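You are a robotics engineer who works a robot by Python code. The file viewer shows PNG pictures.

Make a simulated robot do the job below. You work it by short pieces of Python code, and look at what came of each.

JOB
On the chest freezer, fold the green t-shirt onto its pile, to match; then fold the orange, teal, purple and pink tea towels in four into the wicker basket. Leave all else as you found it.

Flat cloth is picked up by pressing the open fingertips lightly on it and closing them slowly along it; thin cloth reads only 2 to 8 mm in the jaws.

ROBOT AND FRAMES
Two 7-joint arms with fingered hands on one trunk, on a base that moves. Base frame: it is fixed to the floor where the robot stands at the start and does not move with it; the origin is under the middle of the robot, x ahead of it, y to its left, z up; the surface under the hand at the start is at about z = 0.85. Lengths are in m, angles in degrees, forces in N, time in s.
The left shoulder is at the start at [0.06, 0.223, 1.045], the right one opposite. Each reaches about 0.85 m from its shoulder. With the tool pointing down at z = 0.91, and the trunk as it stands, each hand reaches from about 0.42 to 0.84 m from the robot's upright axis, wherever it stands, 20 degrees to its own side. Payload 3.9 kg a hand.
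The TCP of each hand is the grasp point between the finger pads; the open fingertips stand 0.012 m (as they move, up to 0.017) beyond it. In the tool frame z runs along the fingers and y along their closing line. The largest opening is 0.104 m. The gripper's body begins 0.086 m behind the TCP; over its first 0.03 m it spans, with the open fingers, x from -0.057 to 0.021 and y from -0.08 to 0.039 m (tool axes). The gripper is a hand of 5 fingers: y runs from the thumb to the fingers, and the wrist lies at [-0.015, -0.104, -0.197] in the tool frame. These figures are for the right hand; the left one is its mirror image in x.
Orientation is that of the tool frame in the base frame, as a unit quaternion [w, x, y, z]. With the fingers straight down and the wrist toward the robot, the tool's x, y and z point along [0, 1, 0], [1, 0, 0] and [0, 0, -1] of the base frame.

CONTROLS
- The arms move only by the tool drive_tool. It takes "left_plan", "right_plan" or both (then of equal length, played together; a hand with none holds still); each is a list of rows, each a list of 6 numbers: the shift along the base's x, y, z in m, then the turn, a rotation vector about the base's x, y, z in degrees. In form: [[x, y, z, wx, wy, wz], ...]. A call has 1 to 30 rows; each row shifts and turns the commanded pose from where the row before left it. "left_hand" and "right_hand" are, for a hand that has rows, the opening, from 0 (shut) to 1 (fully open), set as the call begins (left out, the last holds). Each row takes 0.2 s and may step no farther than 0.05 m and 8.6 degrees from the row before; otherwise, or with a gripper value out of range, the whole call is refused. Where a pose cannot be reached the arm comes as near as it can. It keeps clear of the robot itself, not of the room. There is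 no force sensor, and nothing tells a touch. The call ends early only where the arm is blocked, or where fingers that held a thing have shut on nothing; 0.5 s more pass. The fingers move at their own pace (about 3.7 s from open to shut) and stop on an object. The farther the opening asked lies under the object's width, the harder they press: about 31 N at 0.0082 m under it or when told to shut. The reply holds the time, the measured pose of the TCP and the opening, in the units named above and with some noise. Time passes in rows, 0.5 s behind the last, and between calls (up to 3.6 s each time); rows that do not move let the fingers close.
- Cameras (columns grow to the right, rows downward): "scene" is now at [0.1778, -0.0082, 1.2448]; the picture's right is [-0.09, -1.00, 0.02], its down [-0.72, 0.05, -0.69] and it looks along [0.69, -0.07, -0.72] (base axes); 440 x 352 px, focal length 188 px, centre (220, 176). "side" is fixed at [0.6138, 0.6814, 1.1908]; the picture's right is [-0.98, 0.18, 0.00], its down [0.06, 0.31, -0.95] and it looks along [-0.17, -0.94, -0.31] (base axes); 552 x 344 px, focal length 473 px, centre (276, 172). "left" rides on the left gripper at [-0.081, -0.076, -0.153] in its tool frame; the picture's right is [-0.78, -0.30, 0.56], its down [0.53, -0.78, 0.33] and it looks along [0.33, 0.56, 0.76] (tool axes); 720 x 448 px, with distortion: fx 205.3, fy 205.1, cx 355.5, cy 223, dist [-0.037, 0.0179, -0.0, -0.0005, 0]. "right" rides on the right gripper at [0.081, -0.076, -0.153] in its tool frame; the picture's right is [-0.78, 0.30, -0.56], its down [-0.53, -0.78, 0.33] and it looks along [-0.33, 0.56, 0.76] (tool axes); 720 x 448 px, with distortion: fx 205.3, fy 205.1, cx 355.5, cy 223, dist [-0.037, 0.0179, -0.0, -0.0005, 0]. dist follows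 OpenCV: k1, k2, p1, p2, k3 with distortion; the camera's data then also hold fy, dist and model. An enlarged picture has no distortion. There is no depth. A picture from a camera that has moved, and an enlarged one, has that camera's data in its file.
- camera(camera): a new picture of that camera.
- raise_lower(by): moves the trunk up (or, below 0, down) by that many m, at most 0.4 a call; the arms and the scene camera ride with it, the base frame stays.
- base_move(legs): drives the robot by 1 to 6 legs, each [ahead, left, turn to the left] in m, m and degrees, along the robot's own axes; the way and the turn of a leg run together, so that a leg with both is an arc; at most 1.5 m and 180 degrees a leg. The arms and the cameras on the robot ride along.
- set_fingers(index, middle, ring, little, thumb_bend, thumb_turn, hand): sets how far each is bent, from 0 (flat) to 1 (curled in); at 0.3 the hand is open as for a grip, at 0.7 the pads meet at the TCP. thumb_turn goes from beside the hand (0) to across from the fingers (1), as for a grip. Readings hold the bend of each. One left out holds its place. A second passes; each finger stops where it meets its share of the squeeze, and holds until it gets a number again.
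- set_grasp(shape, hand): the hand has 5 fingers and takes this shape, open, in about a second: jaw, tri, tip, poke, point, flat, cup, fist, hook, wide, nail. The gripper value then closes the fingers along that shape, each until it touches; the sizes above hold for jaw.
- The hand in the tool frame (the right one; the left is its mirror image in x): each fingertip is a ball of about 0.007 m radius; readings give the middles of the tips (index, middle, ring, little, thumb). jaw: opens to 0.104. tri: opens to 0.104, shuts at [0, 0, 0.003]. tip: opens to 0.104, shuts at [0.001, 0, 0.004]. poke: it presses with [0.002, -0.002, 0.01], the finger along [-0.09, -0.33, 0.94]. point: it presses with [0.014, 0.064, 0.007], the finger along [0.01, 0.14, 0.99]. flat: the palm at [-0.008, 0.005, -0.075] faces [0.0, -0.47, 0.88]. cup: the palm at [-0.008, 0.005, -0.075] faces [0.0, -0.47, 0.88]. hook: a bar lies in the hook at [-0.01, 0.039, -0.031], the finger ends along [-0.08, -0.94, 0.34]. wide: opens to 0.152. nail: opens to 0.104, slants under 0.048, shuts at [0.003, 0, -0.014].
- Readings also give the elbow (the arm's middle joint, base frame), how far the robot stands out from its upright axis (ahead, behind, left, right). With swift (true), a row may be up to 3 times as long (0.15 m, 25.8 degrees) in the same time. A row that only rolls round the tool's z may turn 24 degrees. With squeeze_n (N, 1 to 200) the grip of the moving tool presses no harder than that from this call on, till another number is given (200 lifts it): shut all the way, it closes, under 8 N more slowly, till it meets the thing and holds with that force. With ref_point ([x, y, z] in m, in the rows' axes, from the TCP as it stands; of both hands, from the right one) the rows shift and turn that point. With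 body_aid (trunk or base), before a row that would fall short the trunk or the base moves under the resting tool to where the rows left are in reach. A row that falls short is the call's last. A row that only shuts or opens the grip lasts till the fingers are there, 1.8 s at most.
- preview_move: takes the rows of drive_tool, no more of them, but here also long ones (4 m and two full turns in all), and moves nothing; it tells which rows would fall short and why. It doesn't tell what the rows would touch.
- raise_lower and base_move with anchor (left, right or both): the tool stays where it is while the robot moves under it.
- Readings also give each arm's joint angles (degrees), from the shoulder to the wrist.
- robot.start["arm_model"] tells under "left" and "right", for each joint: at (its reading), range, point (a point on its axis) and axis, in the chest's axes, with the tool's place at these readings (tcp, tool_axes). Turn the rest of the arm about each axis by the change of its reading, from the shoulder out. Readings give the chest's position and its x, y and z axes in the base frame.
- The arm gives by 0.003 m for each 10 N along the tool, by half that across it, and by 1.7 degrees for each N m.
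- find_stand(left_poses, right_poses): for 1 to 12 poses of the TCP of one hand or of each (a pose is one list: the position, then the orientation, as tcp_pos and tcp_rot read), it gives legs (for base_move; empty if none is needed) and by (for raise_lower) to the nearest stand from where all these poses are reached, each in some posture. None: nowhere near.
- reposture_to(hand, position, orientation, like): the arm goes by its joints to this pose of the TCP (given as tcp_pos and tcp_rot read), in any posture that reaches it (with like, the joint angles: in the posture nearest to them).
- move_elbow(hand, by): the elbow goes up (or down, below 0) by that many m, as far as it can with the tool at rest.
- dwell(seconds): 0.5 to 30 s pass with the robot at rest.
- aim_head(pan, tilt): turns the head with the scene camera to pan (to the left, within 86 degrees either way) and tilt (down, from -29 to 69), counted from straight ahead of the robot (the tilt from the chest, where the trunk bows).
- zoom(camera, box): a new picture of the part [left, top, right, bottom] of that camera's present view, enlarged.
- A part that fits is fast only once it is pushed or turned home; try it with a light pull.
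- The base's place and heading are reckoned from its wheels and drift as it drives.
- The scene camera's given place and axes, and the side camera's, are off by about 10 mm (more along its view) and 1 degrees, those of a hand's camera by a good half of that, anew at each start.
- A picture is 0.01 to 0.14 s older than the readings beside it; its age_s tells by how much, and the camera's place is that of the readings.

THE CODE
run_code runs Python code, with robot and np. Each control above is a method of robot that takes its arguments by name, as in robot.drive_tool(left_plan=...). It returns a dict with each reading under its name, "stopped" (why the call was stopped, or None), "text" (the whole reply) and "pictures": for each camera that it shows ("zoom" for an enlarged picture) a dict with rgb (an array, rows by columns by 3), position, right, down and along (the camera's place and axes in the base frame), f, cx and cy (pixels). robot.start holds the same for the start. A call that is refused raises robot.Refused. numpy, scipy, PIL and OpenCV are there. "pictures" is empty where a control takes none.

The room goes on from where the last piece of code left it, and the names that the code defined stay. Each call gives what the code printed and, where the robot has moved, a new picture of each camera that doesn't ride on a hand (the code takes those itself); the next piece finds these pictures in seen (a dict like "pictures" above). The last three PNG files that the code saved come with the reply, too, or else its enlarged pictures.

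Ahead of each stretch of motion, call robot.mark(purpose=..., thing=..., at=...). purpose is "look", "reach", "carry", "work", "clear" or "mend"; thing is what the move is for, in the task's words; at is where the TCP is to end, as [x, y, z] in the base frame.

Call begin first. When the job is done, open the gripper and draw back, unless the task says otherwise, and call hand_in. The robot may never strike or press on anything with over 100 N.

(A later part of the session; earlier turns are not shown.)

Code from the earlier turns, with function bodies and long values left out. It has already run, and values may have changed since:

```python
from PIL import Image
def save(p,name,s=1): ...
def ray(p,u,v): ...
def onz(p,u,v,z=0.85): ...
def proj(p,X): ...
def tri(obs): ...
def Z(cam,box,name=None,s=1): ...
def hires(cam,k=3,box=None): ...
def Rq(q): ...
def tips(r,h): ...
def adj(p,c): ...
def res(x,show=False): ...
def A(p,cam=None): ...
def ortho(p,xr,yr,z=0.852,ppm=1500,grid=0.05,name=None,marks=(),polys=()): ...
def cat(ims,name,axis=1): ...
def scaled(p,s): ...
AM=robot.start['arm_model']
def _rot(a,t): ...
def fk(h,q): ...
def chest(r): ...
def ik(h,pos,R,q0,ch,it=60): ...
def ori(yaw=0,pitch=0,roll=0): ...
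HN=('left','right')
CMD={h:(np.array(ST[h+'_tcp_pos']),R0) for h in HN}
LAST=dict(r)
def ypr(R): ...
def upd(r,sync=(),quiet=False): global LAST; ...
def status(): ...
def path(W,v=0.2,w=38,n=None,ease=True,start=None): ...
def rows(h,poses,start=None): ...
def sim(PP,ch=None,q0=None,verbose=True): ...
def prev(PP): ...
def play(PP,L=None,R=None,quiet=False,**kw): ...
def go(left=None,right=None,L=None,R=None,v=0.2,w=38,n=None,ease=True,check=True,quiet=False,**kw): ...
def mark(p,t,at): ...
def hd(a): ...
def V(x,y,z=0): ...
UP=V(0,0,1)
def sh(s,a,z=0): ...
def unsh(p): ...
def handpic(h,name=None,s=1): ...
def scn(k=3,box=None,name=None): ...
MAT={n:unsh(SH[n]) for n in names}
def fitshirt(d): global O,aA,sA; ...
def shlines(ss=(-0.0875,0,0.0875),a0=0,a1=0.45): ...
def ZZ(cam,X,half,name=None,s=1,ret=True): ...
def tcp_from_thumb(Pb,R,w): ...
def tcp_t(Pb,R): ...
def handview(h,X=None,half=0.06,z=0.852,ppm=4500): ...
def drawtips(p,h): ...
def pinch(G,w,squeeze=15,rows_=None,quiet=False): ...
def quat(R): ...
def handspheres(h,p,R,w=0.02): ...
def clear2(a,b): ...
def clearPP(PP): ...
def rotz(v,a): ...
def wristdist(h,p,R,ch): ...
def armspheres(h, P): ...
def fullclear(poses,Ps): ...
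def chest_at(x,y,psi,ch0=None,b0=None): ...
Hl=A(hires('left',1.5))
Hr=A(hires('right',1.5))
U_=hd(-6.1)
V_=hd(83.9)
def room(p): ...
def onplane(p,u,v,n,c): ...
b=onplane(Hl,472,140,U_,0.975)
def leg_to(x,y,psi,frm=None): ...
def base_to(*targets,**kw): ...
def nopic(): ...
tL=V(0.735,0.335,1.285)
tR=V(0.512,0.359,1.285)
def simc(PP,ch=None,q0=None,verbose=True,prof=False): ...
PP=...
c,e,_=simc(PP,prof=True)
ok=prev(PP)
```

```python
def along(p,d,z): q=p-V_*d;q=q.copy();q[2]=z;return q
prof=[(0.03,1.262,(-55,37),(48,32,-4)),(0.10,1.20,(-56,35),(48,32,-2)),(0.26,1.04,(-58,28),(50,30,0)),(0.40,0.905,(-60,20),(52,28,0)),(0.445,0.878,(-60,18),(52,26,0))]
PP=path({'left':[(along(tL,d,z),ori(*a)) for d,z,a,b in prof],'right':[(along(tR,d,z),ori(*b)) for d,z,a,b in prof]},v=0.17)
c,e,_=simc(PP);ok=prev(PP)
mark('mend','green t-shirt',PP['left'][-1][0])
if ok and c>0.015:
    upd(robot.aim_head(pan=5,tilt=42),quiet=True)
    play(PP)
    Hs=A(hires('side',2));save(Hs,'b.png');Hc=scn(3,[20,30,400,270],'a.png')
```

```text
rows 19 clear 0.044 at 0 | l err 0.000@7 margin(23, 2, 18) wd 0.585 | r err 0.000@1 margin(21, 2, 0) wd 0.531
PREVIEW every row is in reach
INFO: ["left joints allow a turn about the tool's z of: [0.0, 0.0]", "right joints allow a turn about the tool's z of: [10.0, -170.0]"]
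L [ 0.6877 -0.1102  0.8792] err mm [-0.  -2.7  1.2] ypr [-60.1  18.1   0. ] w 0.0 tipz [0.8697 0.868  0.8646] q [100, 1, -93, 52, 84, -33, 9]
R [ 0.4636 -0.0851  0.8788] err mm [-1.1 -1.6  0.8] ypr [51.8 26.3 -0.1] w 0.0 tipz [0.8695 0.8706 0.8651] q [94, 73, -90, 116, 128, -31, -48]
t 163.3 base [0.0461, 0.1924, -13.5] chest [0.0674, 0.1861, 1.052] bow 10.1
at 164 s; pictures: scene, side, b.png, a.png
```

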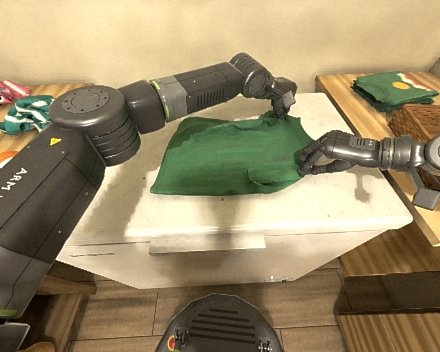

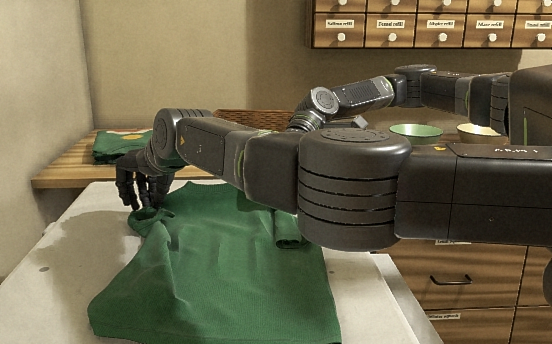

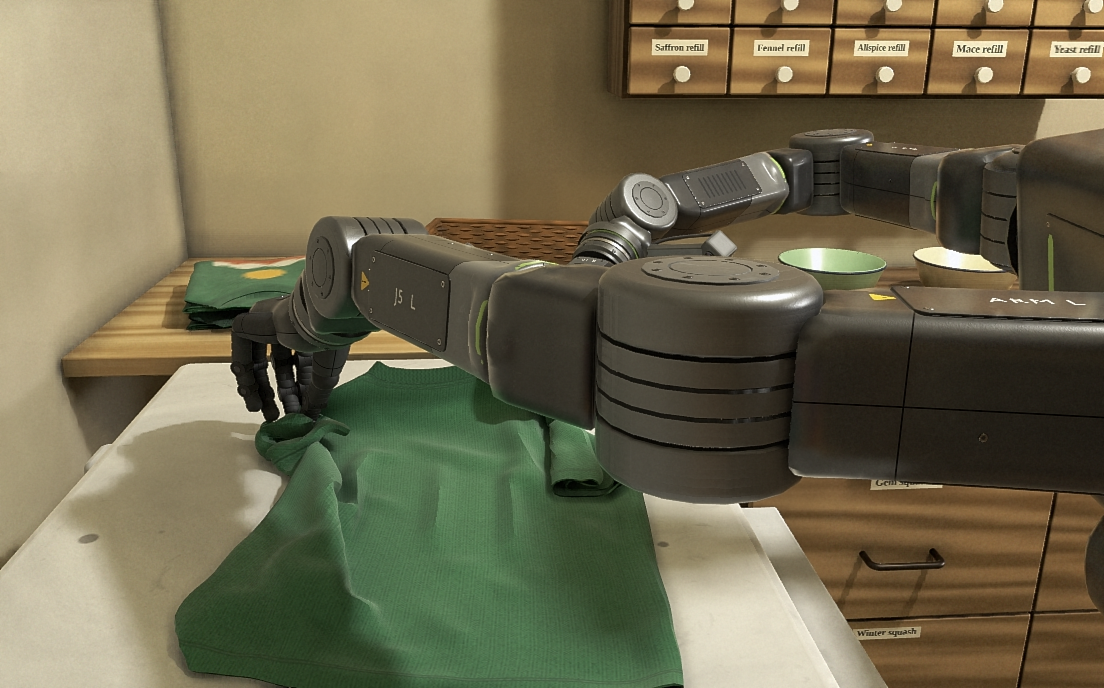

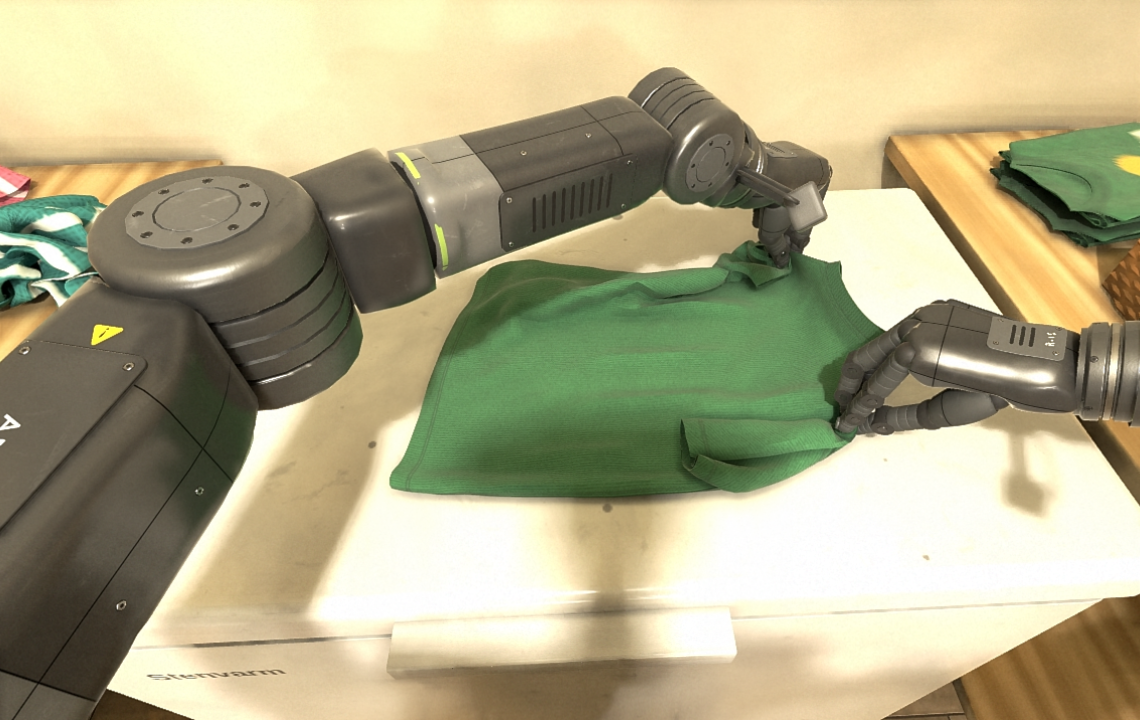

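```python
pL,RL=CMD['left'];pR,RR=CMD['right']
mark('clear','green t-shirt',V(0.58,0.33,0.97))
PP=path({'left':[(pL+V(0,-0.002,0.004),ori(-60,14)),(pL+V(0,0,0.035),ori(-58,8)),(V(0.66,0.05,0.98),ori(-45,4)),(V(0.58,0.36,0.98),ori(-20,2))],
         'right':[(pR+V(0,-0.004,0.003),ori(52,22)),(pR+V(-0.003,-0.025,0.025),ori(50,12)),(V(0.48,-0.12,0.96),ori(35,4)),(V(0.53,-0.12,0.98),ori(20,2))]},v=0.16)
for h in HN: PP[h]=[CMD[h]]+PP[h]
c,e,_=simc(PP);ok=prev(PP)
if ok and c>0.015:
    play(PP,L=0.33,R=0.33)
    Hs=A(hires('side',2));save(Hs,'b.png');Hc=scn(4,[110,70,370,230],'c.png')
    _=ortho(Hc,(0.38,0.88),(-0.2,0.42),0.856,1700,0.05,'a.png')
```

```text
rows 20 clear 0.07 at 1 | l err 0.000@6 margin(16, 2, 3) wd 0.609 | r err 0.000@17 margin(29, 4, 0) wd 0.422
PREVIEW every row is in reach
INFO: ["left joints allow a turn about the tool's z of: [190.0, -150.0]", "right joints allow a turn about the tool's z of: [180.0, -130.0]"]
L [0.5793 0.3581 0.981 ] err mm [-0.7 -1.9  1. ] ypr [-20.    2.1   0. ] w 0.036 tipz [0.9711 0.9722 0.9696] q [131, 72, -100, 121, 82, -74, 45]
R [ 0.5293 -0.1209  0.9805] err mm [-0.7 -0.9  0.5] ypr [19.8  2.   0.1] w 0.0374 tipz [0.9708 0.9694 0.9692] q [123, 55, -96, 104, 94, -61, 18]
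t 169.7 base [0.0461, 0.1924, -13.5] chest [0.0671, 0.1885, 1.052] bow 10.1
at 170 s; pictures: scene, side, b.png, c.png, a.png
```

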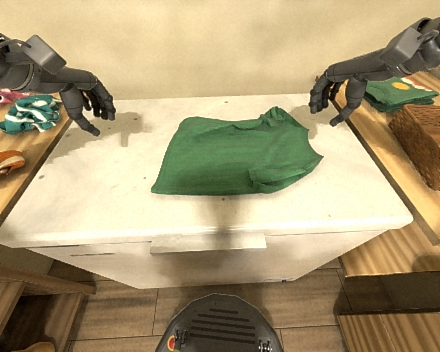

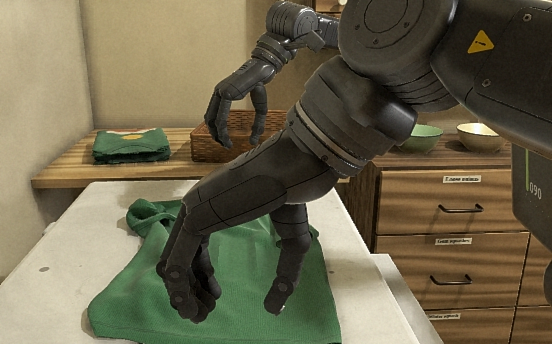

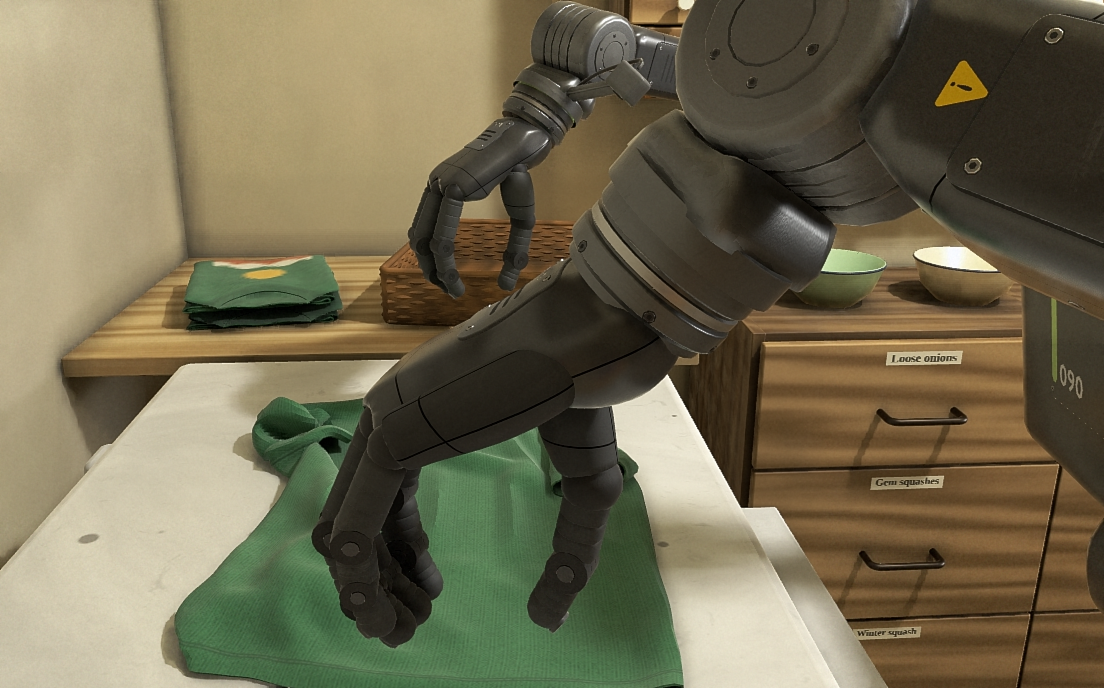

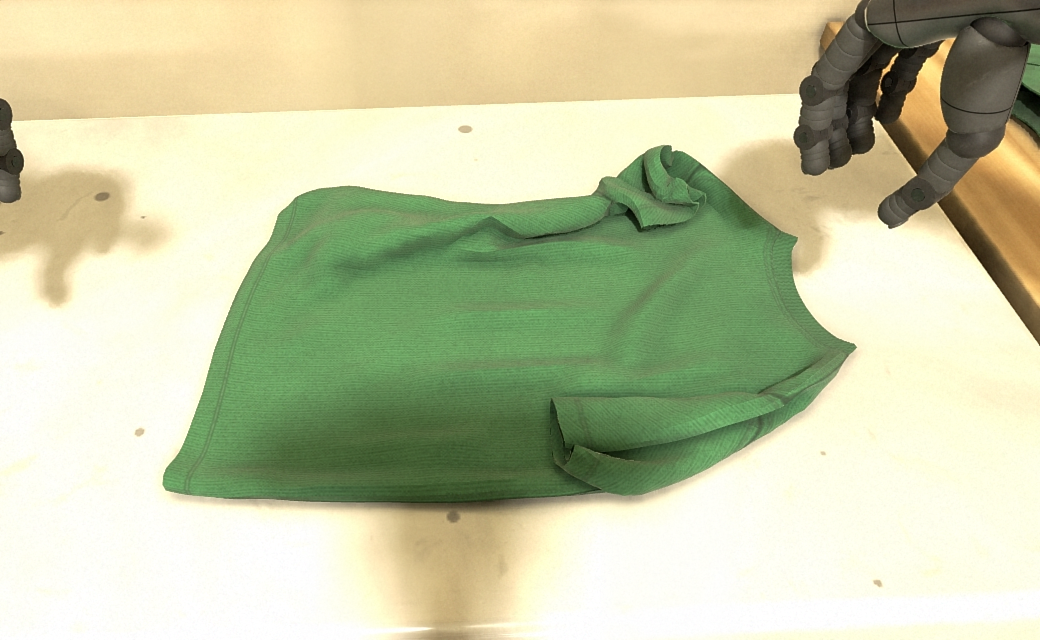

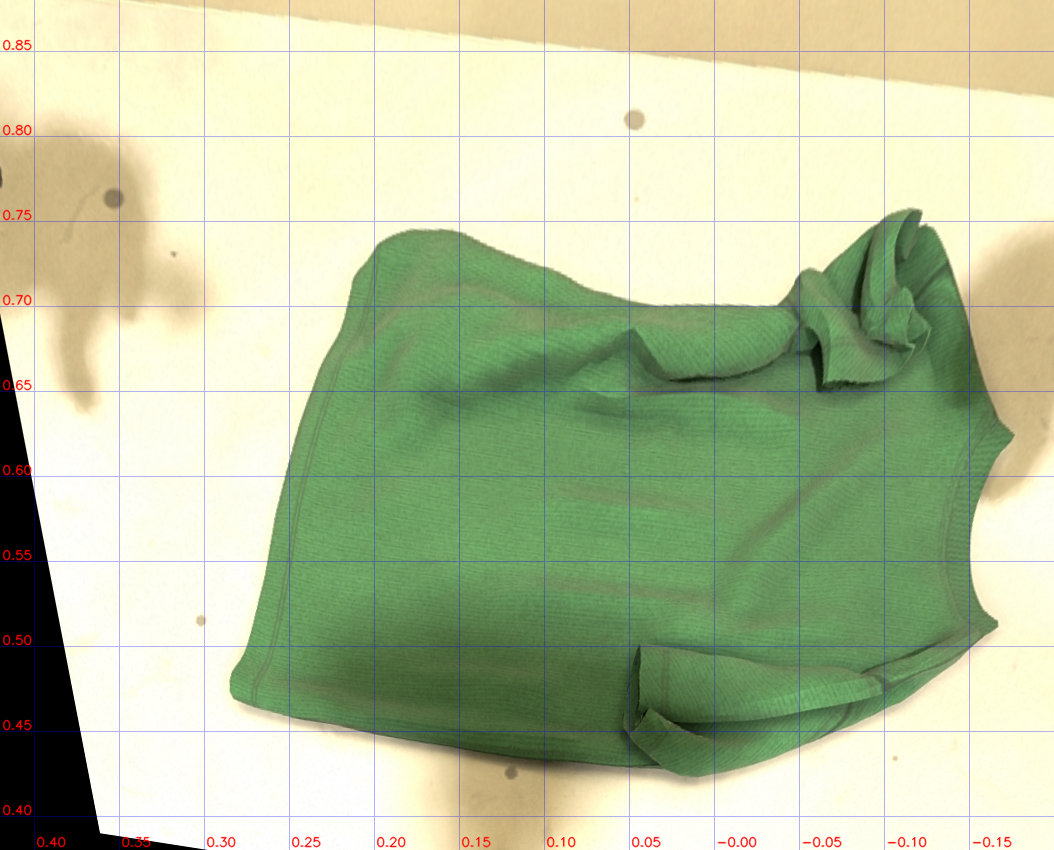

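```python
X=V(0.69,-0.08,0.87)
p1=ZZ('scene',X,0.06,None,1.8);p2=ZZ('right',X,0.06,None,634/448)
cat([p1['rgb'][:633],p2['rgb'][:633]],'a.png')
X=V(0.73,0.19,0.86)
p3=ZZ('side',X,0.05,None,1.4);p4=ZZ('left',X,0.06,None,1.08)
cat([p3['rgb'][:481],p4['rgb'][:481]],'b.png')
p5=ZZ('side',V(0.70,-0.08,0.87),0.04,'c.png',1.6)
```

```text
at 170 s; pictures: a.png, b.png, c.png
```

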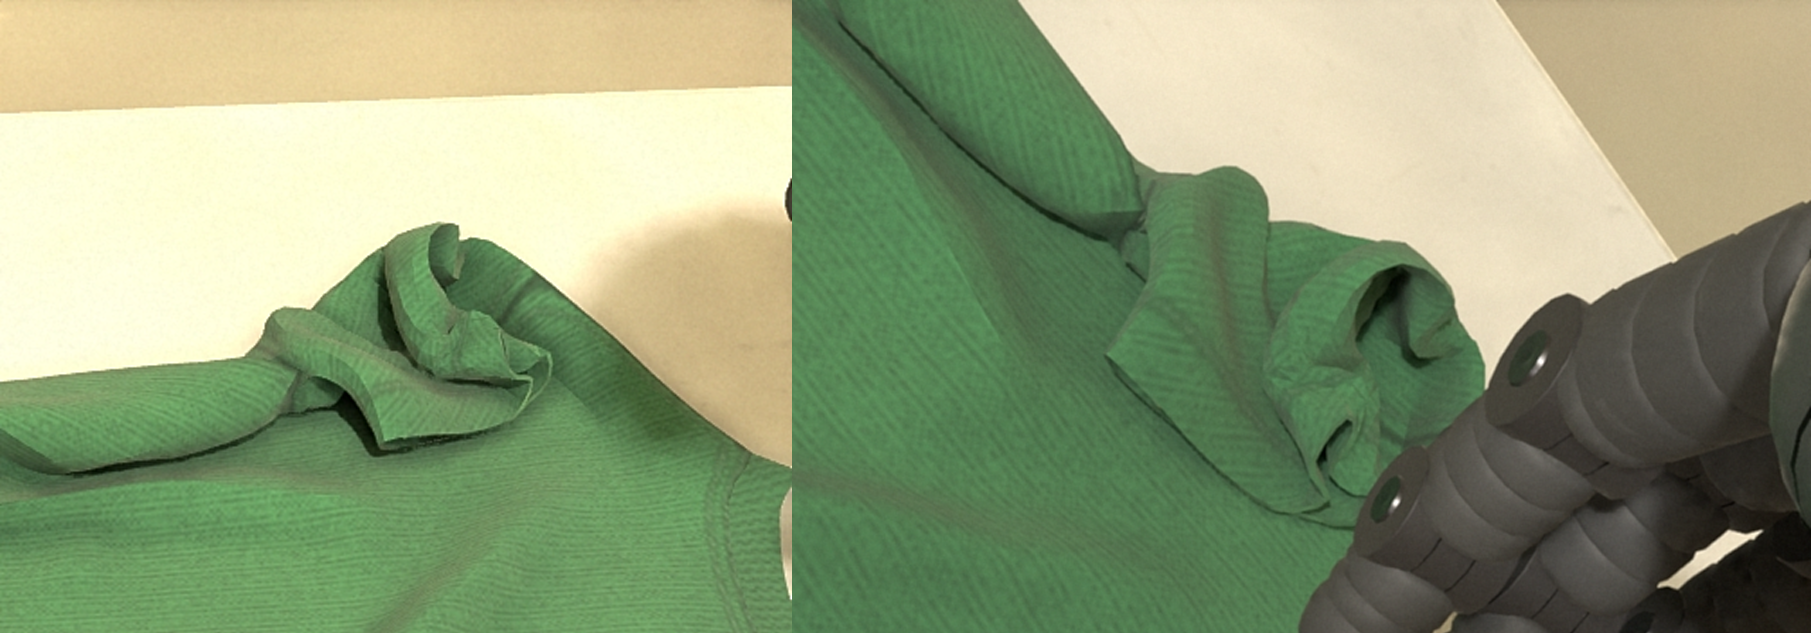

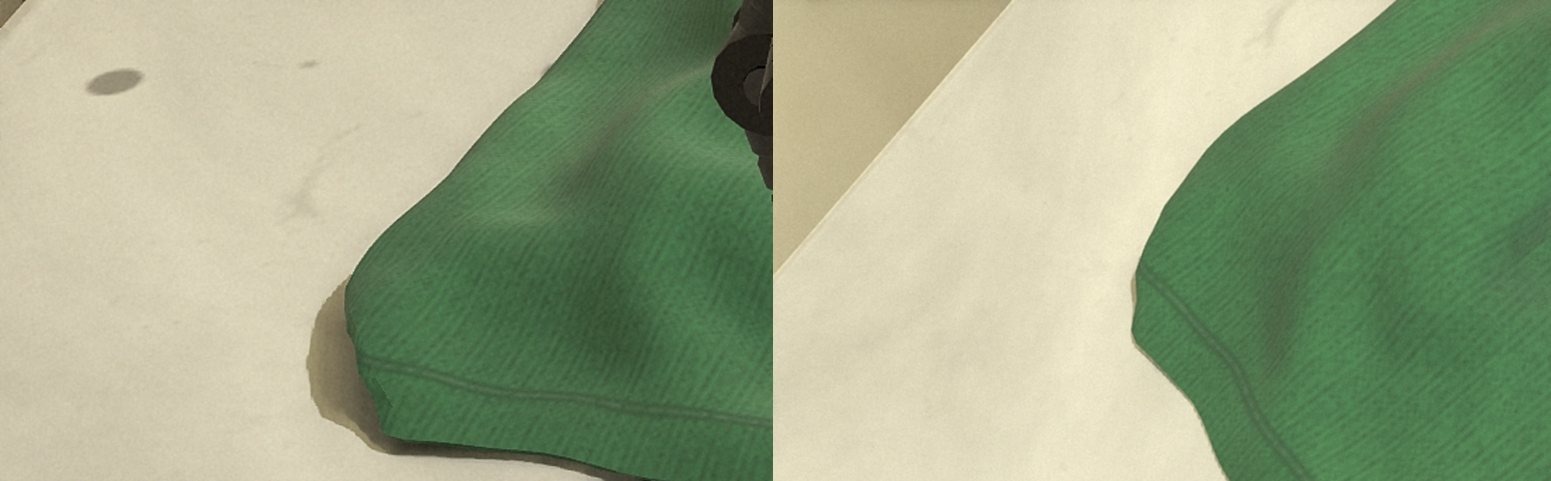

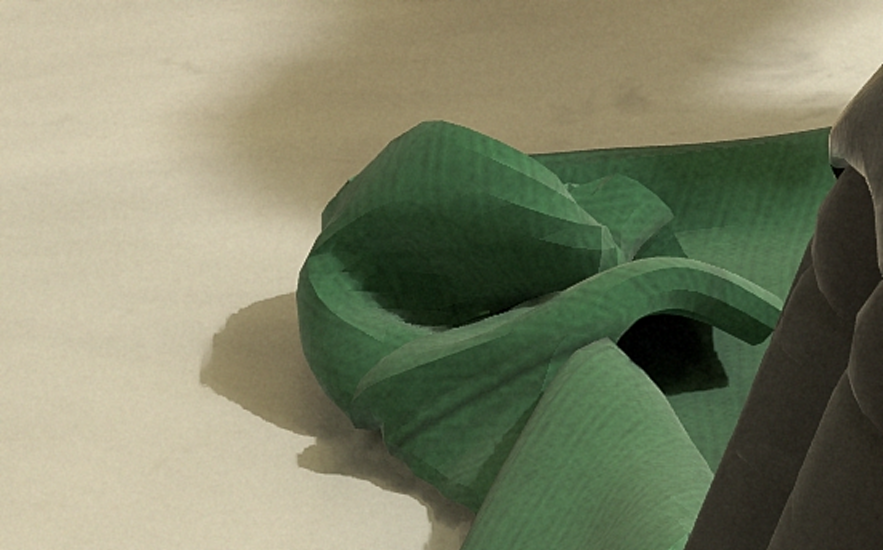

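```python
print(tri([(p1,482,312),(p2,1345-792,368)]),tri([(p1,383,445),(p2,1107-792,357)]),tri([(p1,530,378),(p2,1320-792,465)]))
print(onz(p4,1133-773,338,0.855),onz(p4,1200-773,165,0.866))
nk=(onz(Hc,857,347,.853)+onz(Hc,797,238,.853))/2*[1,1,0];print(nk,onz(Hc,165,487,.854))
th=-8;sA=hd(th);aA=hd(th-90);O=nk-aA*0.449
print(O,unsh(onz(Hc,165,487,.854)))
gR=V(0.676,-0.103,0.871);gL=V(0.722,0.183,0.8615)
print(unsh(gR),unsh(gL))
mark('mend','green t-shirt',gR)
PP=path({'left':[(V(0.68,0.23,0.93),ori(-5,2)),(gL+0.028*UP,ori(5,0))],'right':[(V(0.63,-0.11,0.95),ori(0,2)),(gR+0.04*UP,ori(-8,2))]})
c,e,_=simc(PP);ok=prev(PP)
if ok:
    play(PP,L=0.38,R=0.36)
    cat([handview('left',z=0.862),handview('right',z=0.872)],'a.png')
    cat([handpic('left')['rgb'],handpic('right')['rgb']],'b.png')
```

```text
(array([ 0.6706, -0.092 ,  0.8877]), [[-2.7, -6.9], [-5.4, 8.9]]) (array([ 0.6449, -0.0598,  0.8652]), [[-2.4, -4.8], [-3.5, 6.7]]) (array([ 0.6589, -0.1045,  0.8743]), [[-5.6, -11.8], [-8.9, 16.0]])
[0.7225 0.2134 0.855 ] [0.7336 0.1679 0.866 ]
[ 0.5702 -0.1742  0.    ] [0.4727 0.284  0.854 ]
[0.6327 0.2705 0.    ] [-0.1603  0.0089]
[0.0949 0.3638] [0.1006 0.0742]
rows 8 clear 0.068 at 7 | l err 0.000@5 margin(25, 4, 0) wd 0.506 | r err 0.000@6 margin(42, 4, 0) wd 0.521
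PREVIEW every row is in reach
INFO: ["left joints allow a turn about the tool's z of: [110.0, -80.0]", "right joints allow a turn about the tool's z of: [90.0, -80.0]"]
L [0.7203 0.1804 0.8904] err mm [-1.7 -2.6  0.9] ypr [5.2 0.1 0.2] w 0.0397 tipz [0.8795 0.8803 0.8808] q [116, 27, -107, 82, 69, -73, 79]
R [ 0.6746 -0.104   0.9115] err mm [-1.4 -1.   0.5] ypr [-8.1  2.1 -0.2] w 0.0389 tipz [0.9022 0.9019 0.9001] q [116, 30, -105, 78, 76, -58, 50]
t 171.9 base [0.046, 0.1924, -13.5] chest [0.069, 0.1876, 1.0505] bow 10.3
at 172 s; pictures: scene, side, a.png, b.png
```

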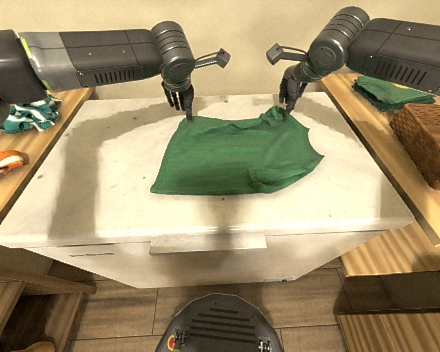

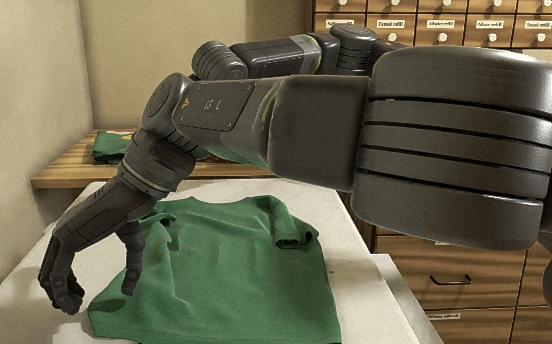

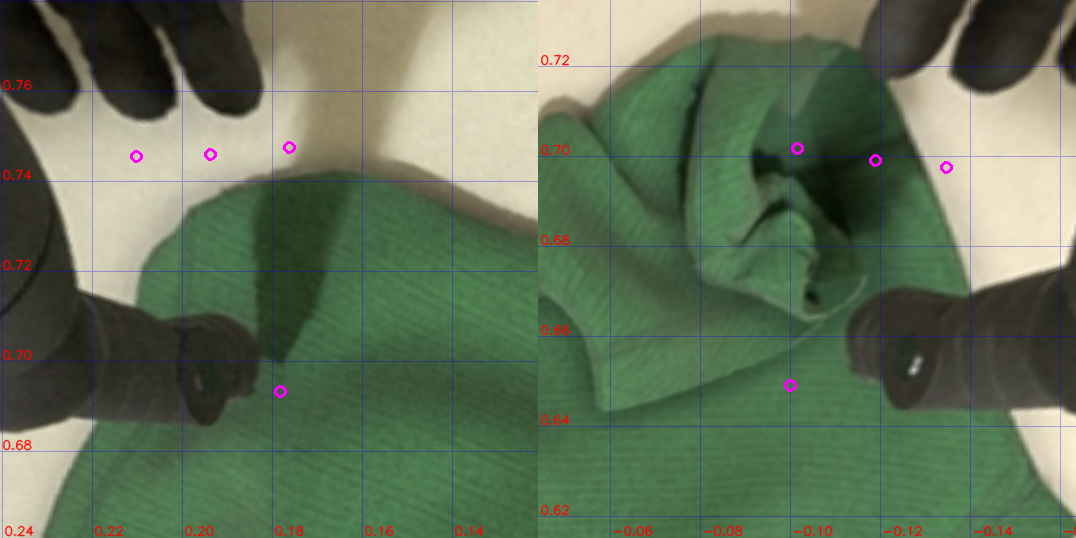

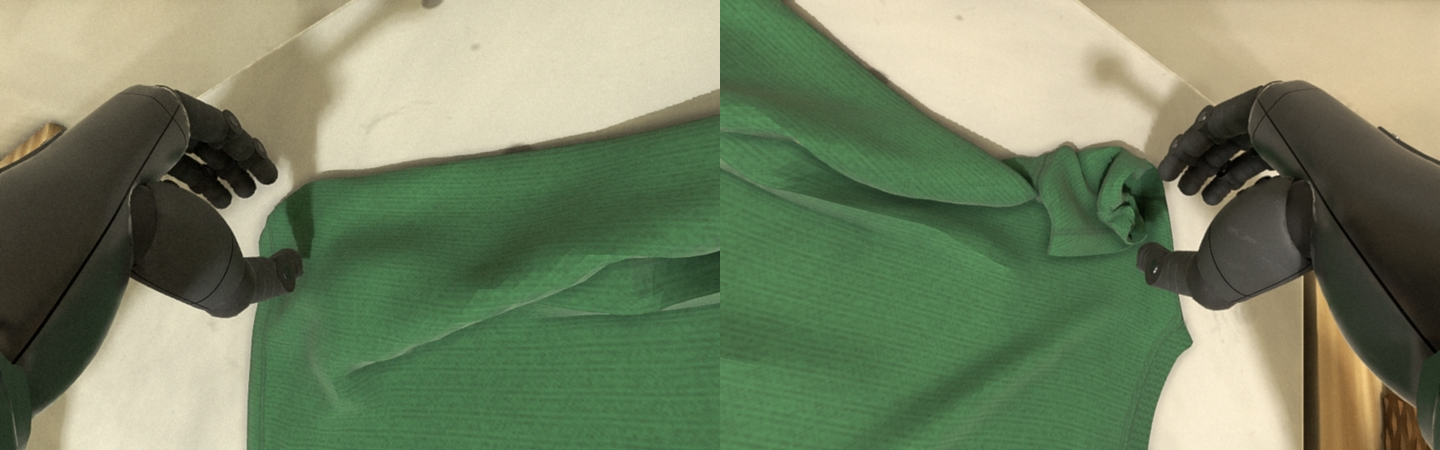

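```python
gR=V(0.673,-0.093,0.877);gL=V(0.7245,0.182,0.861)
go(left=[(gL,None)],right=[(gR,None)],L=0.33,R=0.31,n=4,check=False)
pinch({'left':-hd(5)*0.014,'right':V(0,0,0)},0.034,squeeze=22)
for h in HN: print(np.array(LAST[h+'_fingertips'])[[0,1,4]])
mark('work','green t-shirt',sh(0.11,0.335,1.04))
PP=path({'left':[(sh(0.092,0.065,0.885),ori(0,3)),(sh(0.10,0.04,0.92),ori(-6,8)),(sh(0.10,0.028,0.935),ori(-8,12))],
         'right':[(sh(0.105,0.35,0.93),ori(-8,3)),(sh(0.125,0.34,0.99),ori(-8,8)),(sh(0.12,0.335,1.03),ori(-8,12))]},v=0.09)
c,e,_=simc(PP);ok=prev(PP)
play(PP)
Hs=A(hires('side',2));save(Hs,'b.png');Hc=scn(4,[110,20,370,230],'c.png')
cat([handpic('left')['rgb'],handpic('right')['rgb']],'a.png')
```

```text
INFO: ["left joints allow a turn about the tool's z of: [110.0, -80.0]", "right joints allow a turn about the tool's z of: [90.0, -80.0]"]
L [0.7238 0.1791 0.8635] err mm [-0.7 -2.9  2.5] ypr [5.2 0.1 0.1] w 0.0342 tipz [0.853  0.8525 0.8537] q [113, 26, -108, 81, 66, -71, 80]
R [ 0.6718 -0.0945  0.8774] err mm [-1.2 -1.5  0.4] ypr [-8.1  2.1 -0.2] w 0.0307 tipz [0.8678 0.8679 0.8665] q [114, 29, -108, 80, 73, -55, 54]
t 173.2 base [0.0461, 0.1924, -13.5] chest [0.0686, 0.1877, 1.0511] bow 10.2
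INFO: ["left joints allow a turn about the tool's z of: [120.0, -80.0]", "right joints allow a turn about the tool's z of: [90.0, -80.0]"]
L [0.7102 0.1777 0.8643] err mm [-0.4 -3.1  3.3] ypr [5.3 0.1 0.1] w 0.0 tipz [0.8529 0.8525 0.8543] q [114, 27, -108, 85, 66, -72, 83]
R [ 0.6718 -0.0945  0.8777] err mm [-1.2 -1.5  0.7] ypr [-8.1  2.1 -0.2] w 0.0 tipz [0.866  0.8669 0.8671] q [114, 29, -108, 80, 73, -55, 54]
t 175.6 base [0.0461, 0.1924, -13.5] chest [0.0684, 0.1877, 1.0511] bow 10.2
[[-0.0062  0.0047  0.0044]
 [ 0.0124  0.0041  0.0048]
 [ 0.001  -0.009   0.003 ]]
[[ 0.0057  0.0039  0.0048]
 [-0.0121  0.0022  0.0039]
 [-0.0006 -0.0071  0.0033]]
rows 10 clear 0.054 at 0 | l err 0.000@6 margin(39, 6, 2) wd 0.491 | r err 0.000@2 margin(45, 6, 9) wd 0.543
PREVIEW every row is in reach
INFO: ["left joints allow a turn about the tool's z of: [130.0, -120.0]", "right joints allow a turn about the tool's z of: [80.0, -70.0]"]
L [0.7271 0.2257 0.9359] err mm [-0.7 -3.1  0.9] ypr [-8.  12.3 -0. ] w 0.0 tipz [0.9256 0.9251 0.9241] q [120, 41, -107, 96, 58, -63, 72]
R [ 0.7042 -0.0788  1.0302] err mm [-0.7 -0.8  0.2] ypr [-7.9 11.8 -0.1] w 0.0 tipz [1.0193 1.0198 1.0185] q [124, 25, -101, 72, 76, -60, 48]
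t 178.1 base [0.0461, 0.1924, -13.5] chest [0.0688, 0.1882, 1.0514] bow 10.2
at 178 s; pictures: scene, side, b.png, c.png, a.png
```

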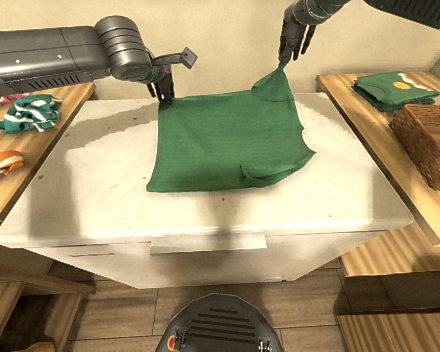

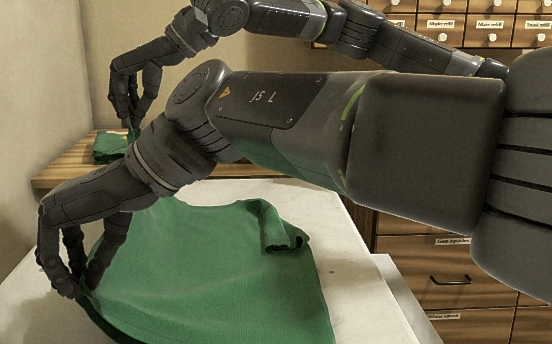

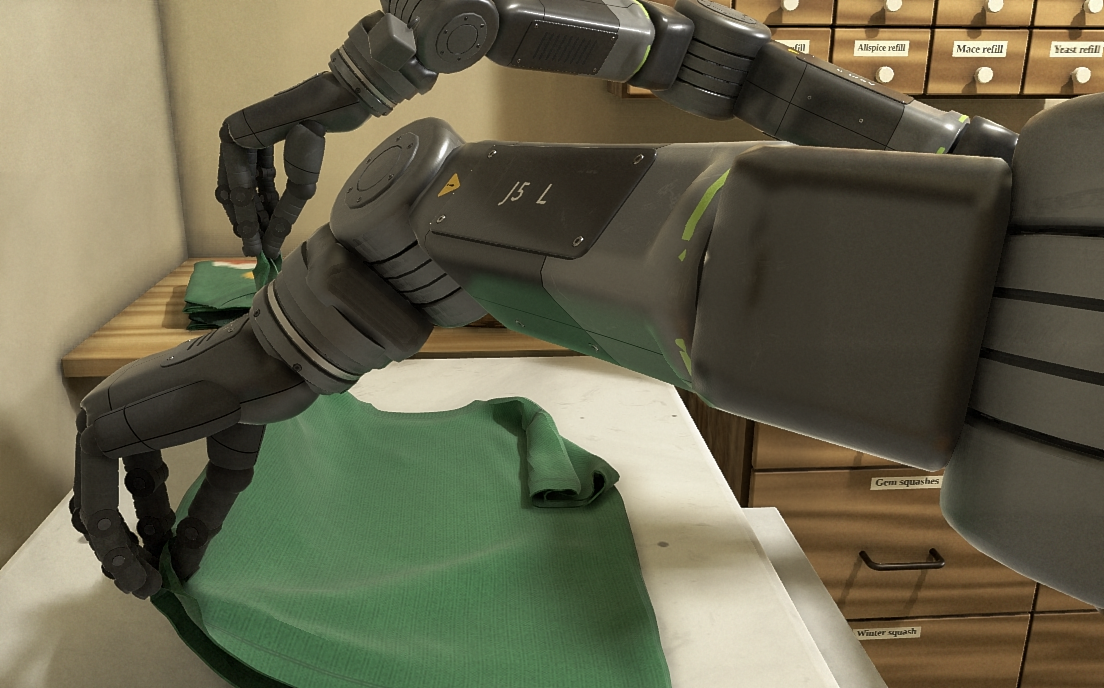

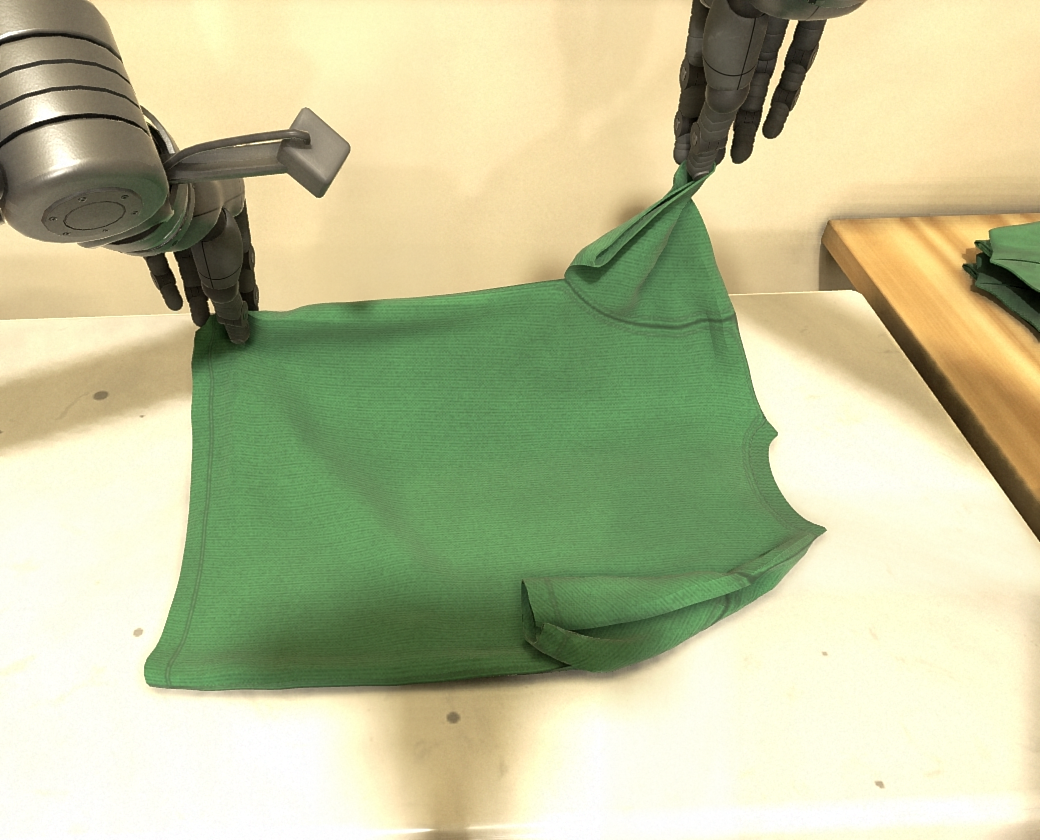

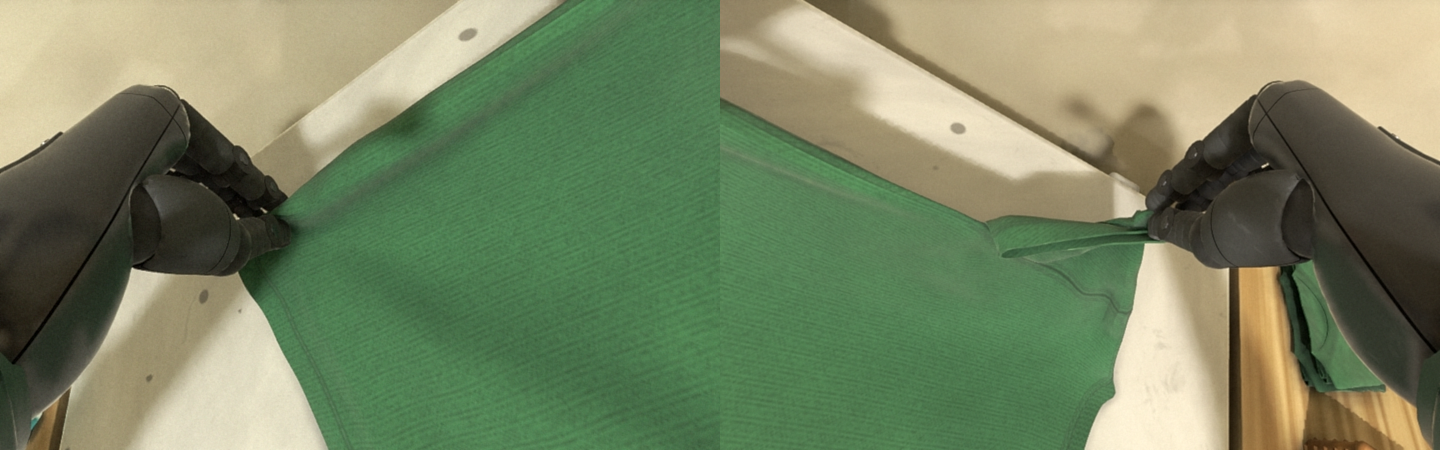

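```python
def fit2(d):
    """left-handed shirt frame (collar at right): fit s,a of material points"""
    global O,sA,aA,th
    M=np.array([[MAT[k][0],-MAT[k][1]] for k in d]);P=np.array([d[k][:2] for k in d])
    m=M-M.mean(0);p=P-P.mean(0)
    t=np.degrees(np.arctan2((m[:,0]*p[:,1]-m[:,1]*p[:,0]).sum(),(m*p).sum()))
    sA=hd(t);aA=hd(t-90);O=np.r_[P.mean(0),0]-M.mean(0)[0]*sA+M.mean(0)[1]*aA;th=t
    print('O',O,'yaw',t,'res',[(k,((unsh(d[k])-MAT[k])*1e3).round(0).tolist()) for k in d])
fit2({'neckN':onz(Hc,826,529,.853),'hemN':onz(Hc,146,684,.854)})
print(unsh(CMD['left'][0]),unsh(CMD['right'][0]),unsh(onz(Hc,778,433,.86)))
eL=sh(0.052,0.036,0.876);eR=sh(-0.052,0.335,0.884)
mark('work','green t-shirt',eR)
PP=path({'left':[(sh(0.078,0.036,0.92),ori(th,20)),(sh(0.06,0.036,0.897),ori(th,27)),(eL,ori(th,30))],
         'right':[(sh(0.06,0.337,1.0),ori(th,20)),(sh(-0.005,0.336,0.945),ori(th,27)),(eR,ori(th,30))]},v=0.09)
c,e,_=simc(PP);ok=prev(PP)
play(PP)
Hs=A(hires('side',2));save(Hs,'b.png');Hc=scn(4,[110,70,370,230],'c.png')
cat([handpic('left')['rgb'],handpic('right')['rgb']],'a.png')
```

```text
O [0.6408 0.2794 0.    ] yaw -7.064263626456264 res [('neckN', [-1.0, -5.0]), ('hemN', [1.0, 5.0])]
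[0.0925 0.0395] [0.1075 0.3468] [0.0392 0.4374]
rows 14 clear 0.109 at 6 | l err 0.000@5 margin(28, 4, 11) wd 0.447 | r err 0.000@3 margin(15, 4, 13) wd 0.522
PREVIEW every row is in reach
INFO: ["left joints allow a turn about the tool's z of: [60.0, -100.0]", "right joints allow a turn about the tool's z of: [90.0, -60.0]"]
L [0.6868 0.2345 0.8765] err mm [-1.2 -2.8  0.5] ypr [-6.9 29.9 -0. ] w 0.0 tipz [0.868  0.8674 0.8624] q [110, 46, -112, 116, 19, -71, 100]
R [ 0.5464 -0.0483  0.8848] err mm [-1.6 -1.6  0.8] ypr [-7.2 30.1  0.1] w 0.0 tipz [0.8756 0.8755 0.8714] q [112, 44, -112, 129, 17, -72, 100]
t 181.5 base [0.0461, 0.1924, -13.5] chest [0.0678, 0.1881, 1.0516] bow 10.1
at 182 s; pictures: scene, side, b.png, c.png, a.png
```

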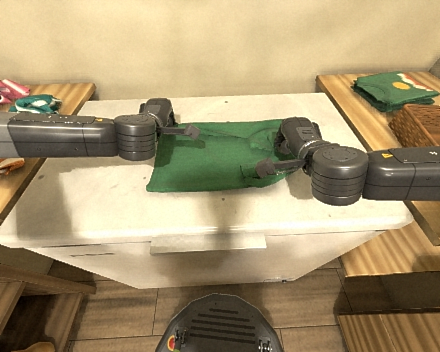

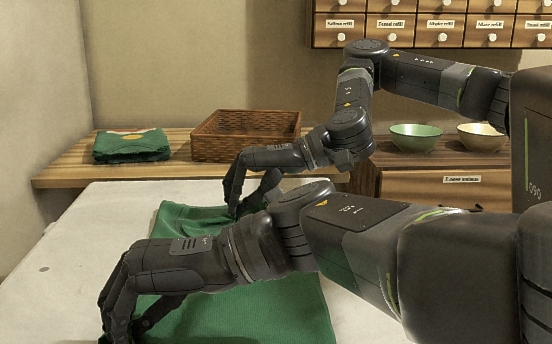

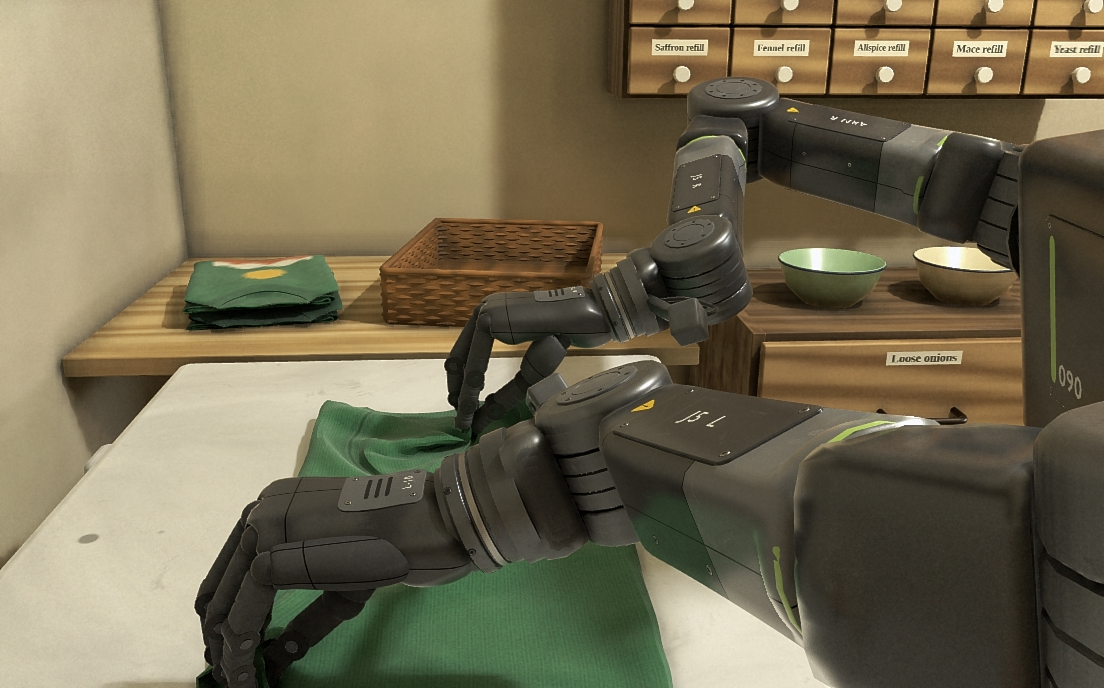

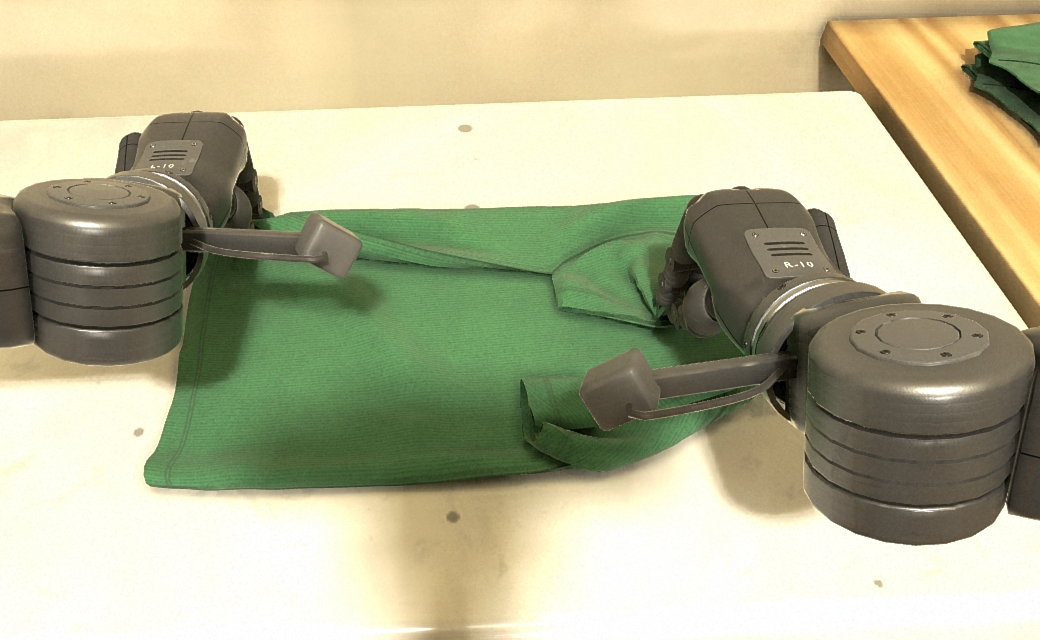

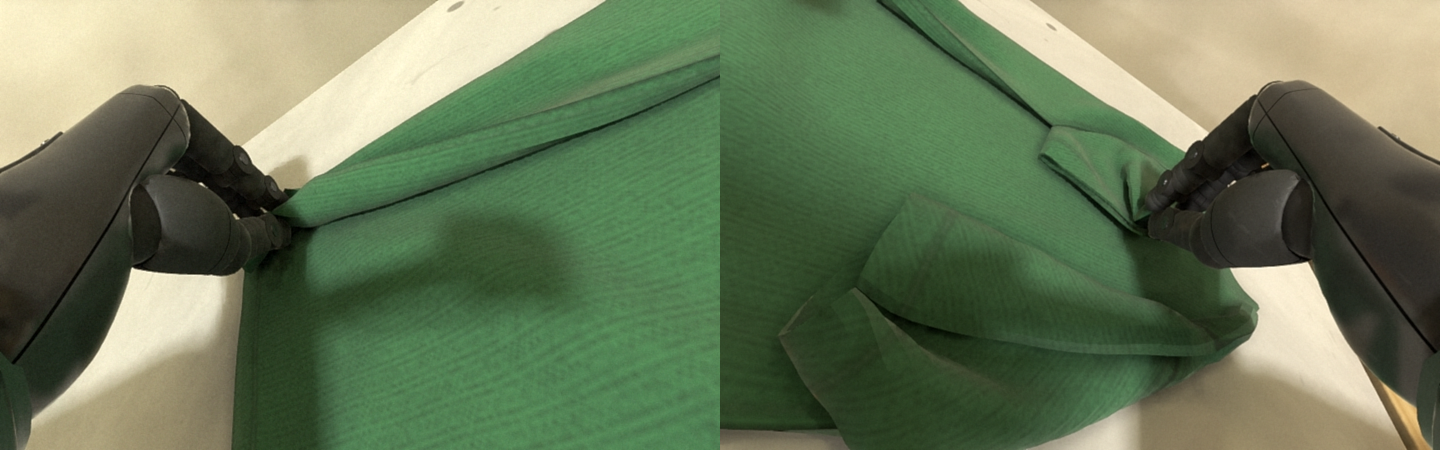

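```python
_=ortho(Hc,(0.42,0.80),(-0.2,0.34),0.857,1900,0.05,'a.png',polys=shlines())
for uv in [(290,212),(400,209),(500,208),(600,202),(690,195)]: print('far',unsh(onz(Hc,*uv,0.859)))
for uv in [(146,484),(350,487),(520,475)]: print('near',unsh(onz(Hc,*uv,0.853)))
print(unsh(onz(Hs,325,403,.858)),unsh(onz(Hs,300,470,.858)))
```

```text
far [0.0811 0.0679]
far [0.0813 0.154 ]
far [0.0793 0.2322]
far [0.0835 0.3112]
far [0.0894 0.3835]
near [-0.1642  0.0045]
near [-0.1704  0.1256]
near [-0.1653  0.2263]
[0.0845 0.4388] [0.081  0.2987]
at 182 s; pictures: a.png
```

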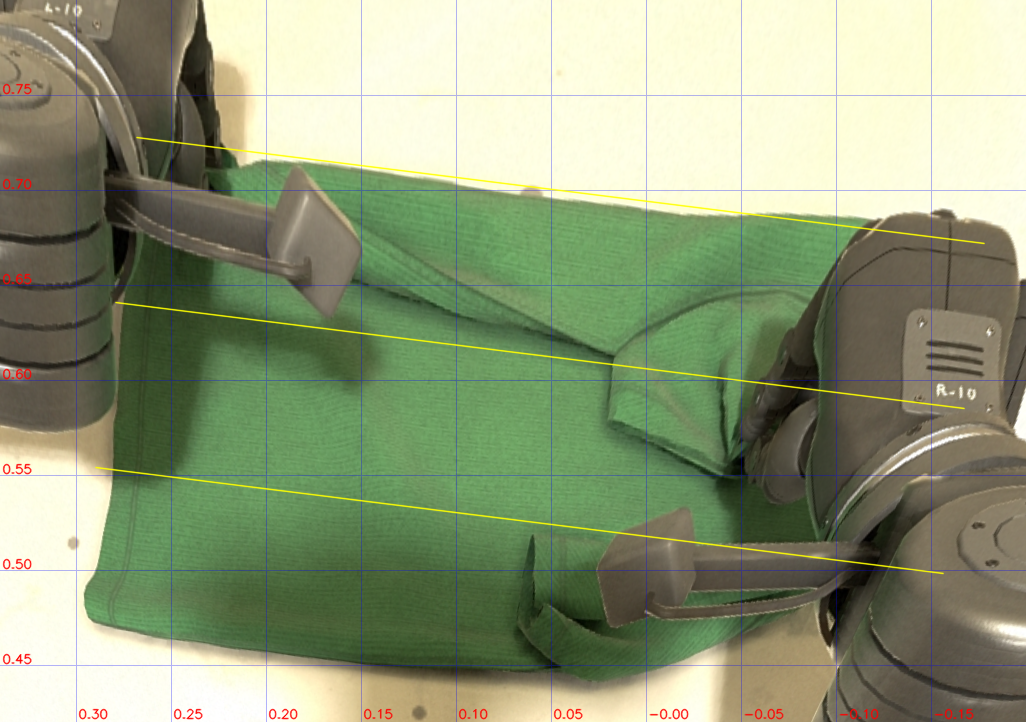

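```python
pL=CMD['left'][0];pR=CMD['right'][0]
mark('clear','green t-shirt',sh(-0.10,0.0,0.95))
PP=path({'left':[(pL-sA*0.004+0.001*UP,ori(th,24)),(pL-sA*0.04-0.001*UP,ori(th,10)),(pL-sA*0.07+0.003*UP,ori(th,4)),(sh(-0.09,-0.02,0.95),ori(th-15,2))],
   'right':[(pR-sA*0.002+0.004*UP,ori(th,24)),(pR-sA*0.018+0.012*UP,ori(th,14)),(pR-sA*0.03+0.035*UP,ori(th+4,8)),(sh(-0.08,0.40,0.96),ori(th+25,2))]},v=0.08,w=30)
c,e,_=simc(PP);ok=prev(PP)
play(PP,L=0.28,R=0.28)
Hc=scn(4,[110,70,370,230],'c.png')
_=ortho(Hc,(0.40,0.78),(-0.2,0.34),0.857,1900,0.05,'a.png',polys=shlines())
cat([ZZ('left',sh(0.06,0.04,0.86),0.06)['rgb'],ZZ('right',sh(-0.13,0.28,0.86),0.07)['rgb']],'b.png')
```

```text
rows 14 clear 0.116 at 3 | l err 0.000@4 margin(16, 4, 12) wd 0.377 | r err 0.000@5 margin(16, 4, 0) wd 0.394
PREVIEW every row is in reach
INFO: ["left joints allow a turn about the tool's z of: [210.0, -140.0]", "right joints allow a turn about the tool's z of: [170.0, -170.0]"]
L [0.5529 0.3076 0.9513] err mm [-1.1 -2.7  1.3] ypr [-22.1   1.9   0.1] w 0.0293 tipz [0.9405 0.9411 0.9398] q [132, 66, -105, 128, 77, -71, 57]
R [ 0.5112 -0.1089  0.9606] err mm [-1.1 -1.2  0.6] ypr [17.8  2.2  0.2] w 0.031 tipz [0.9507 0.9503 0.9495] q [128, 56, -104, 110, 91, -57, 26]
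t 185.2 base [0.0461, 0.1924, -13.5] chest [0.0675, 0.1883, 1.0511] bow 10.1
at 185 s; pictures: scene, side, c.png, a.png, b.png
```

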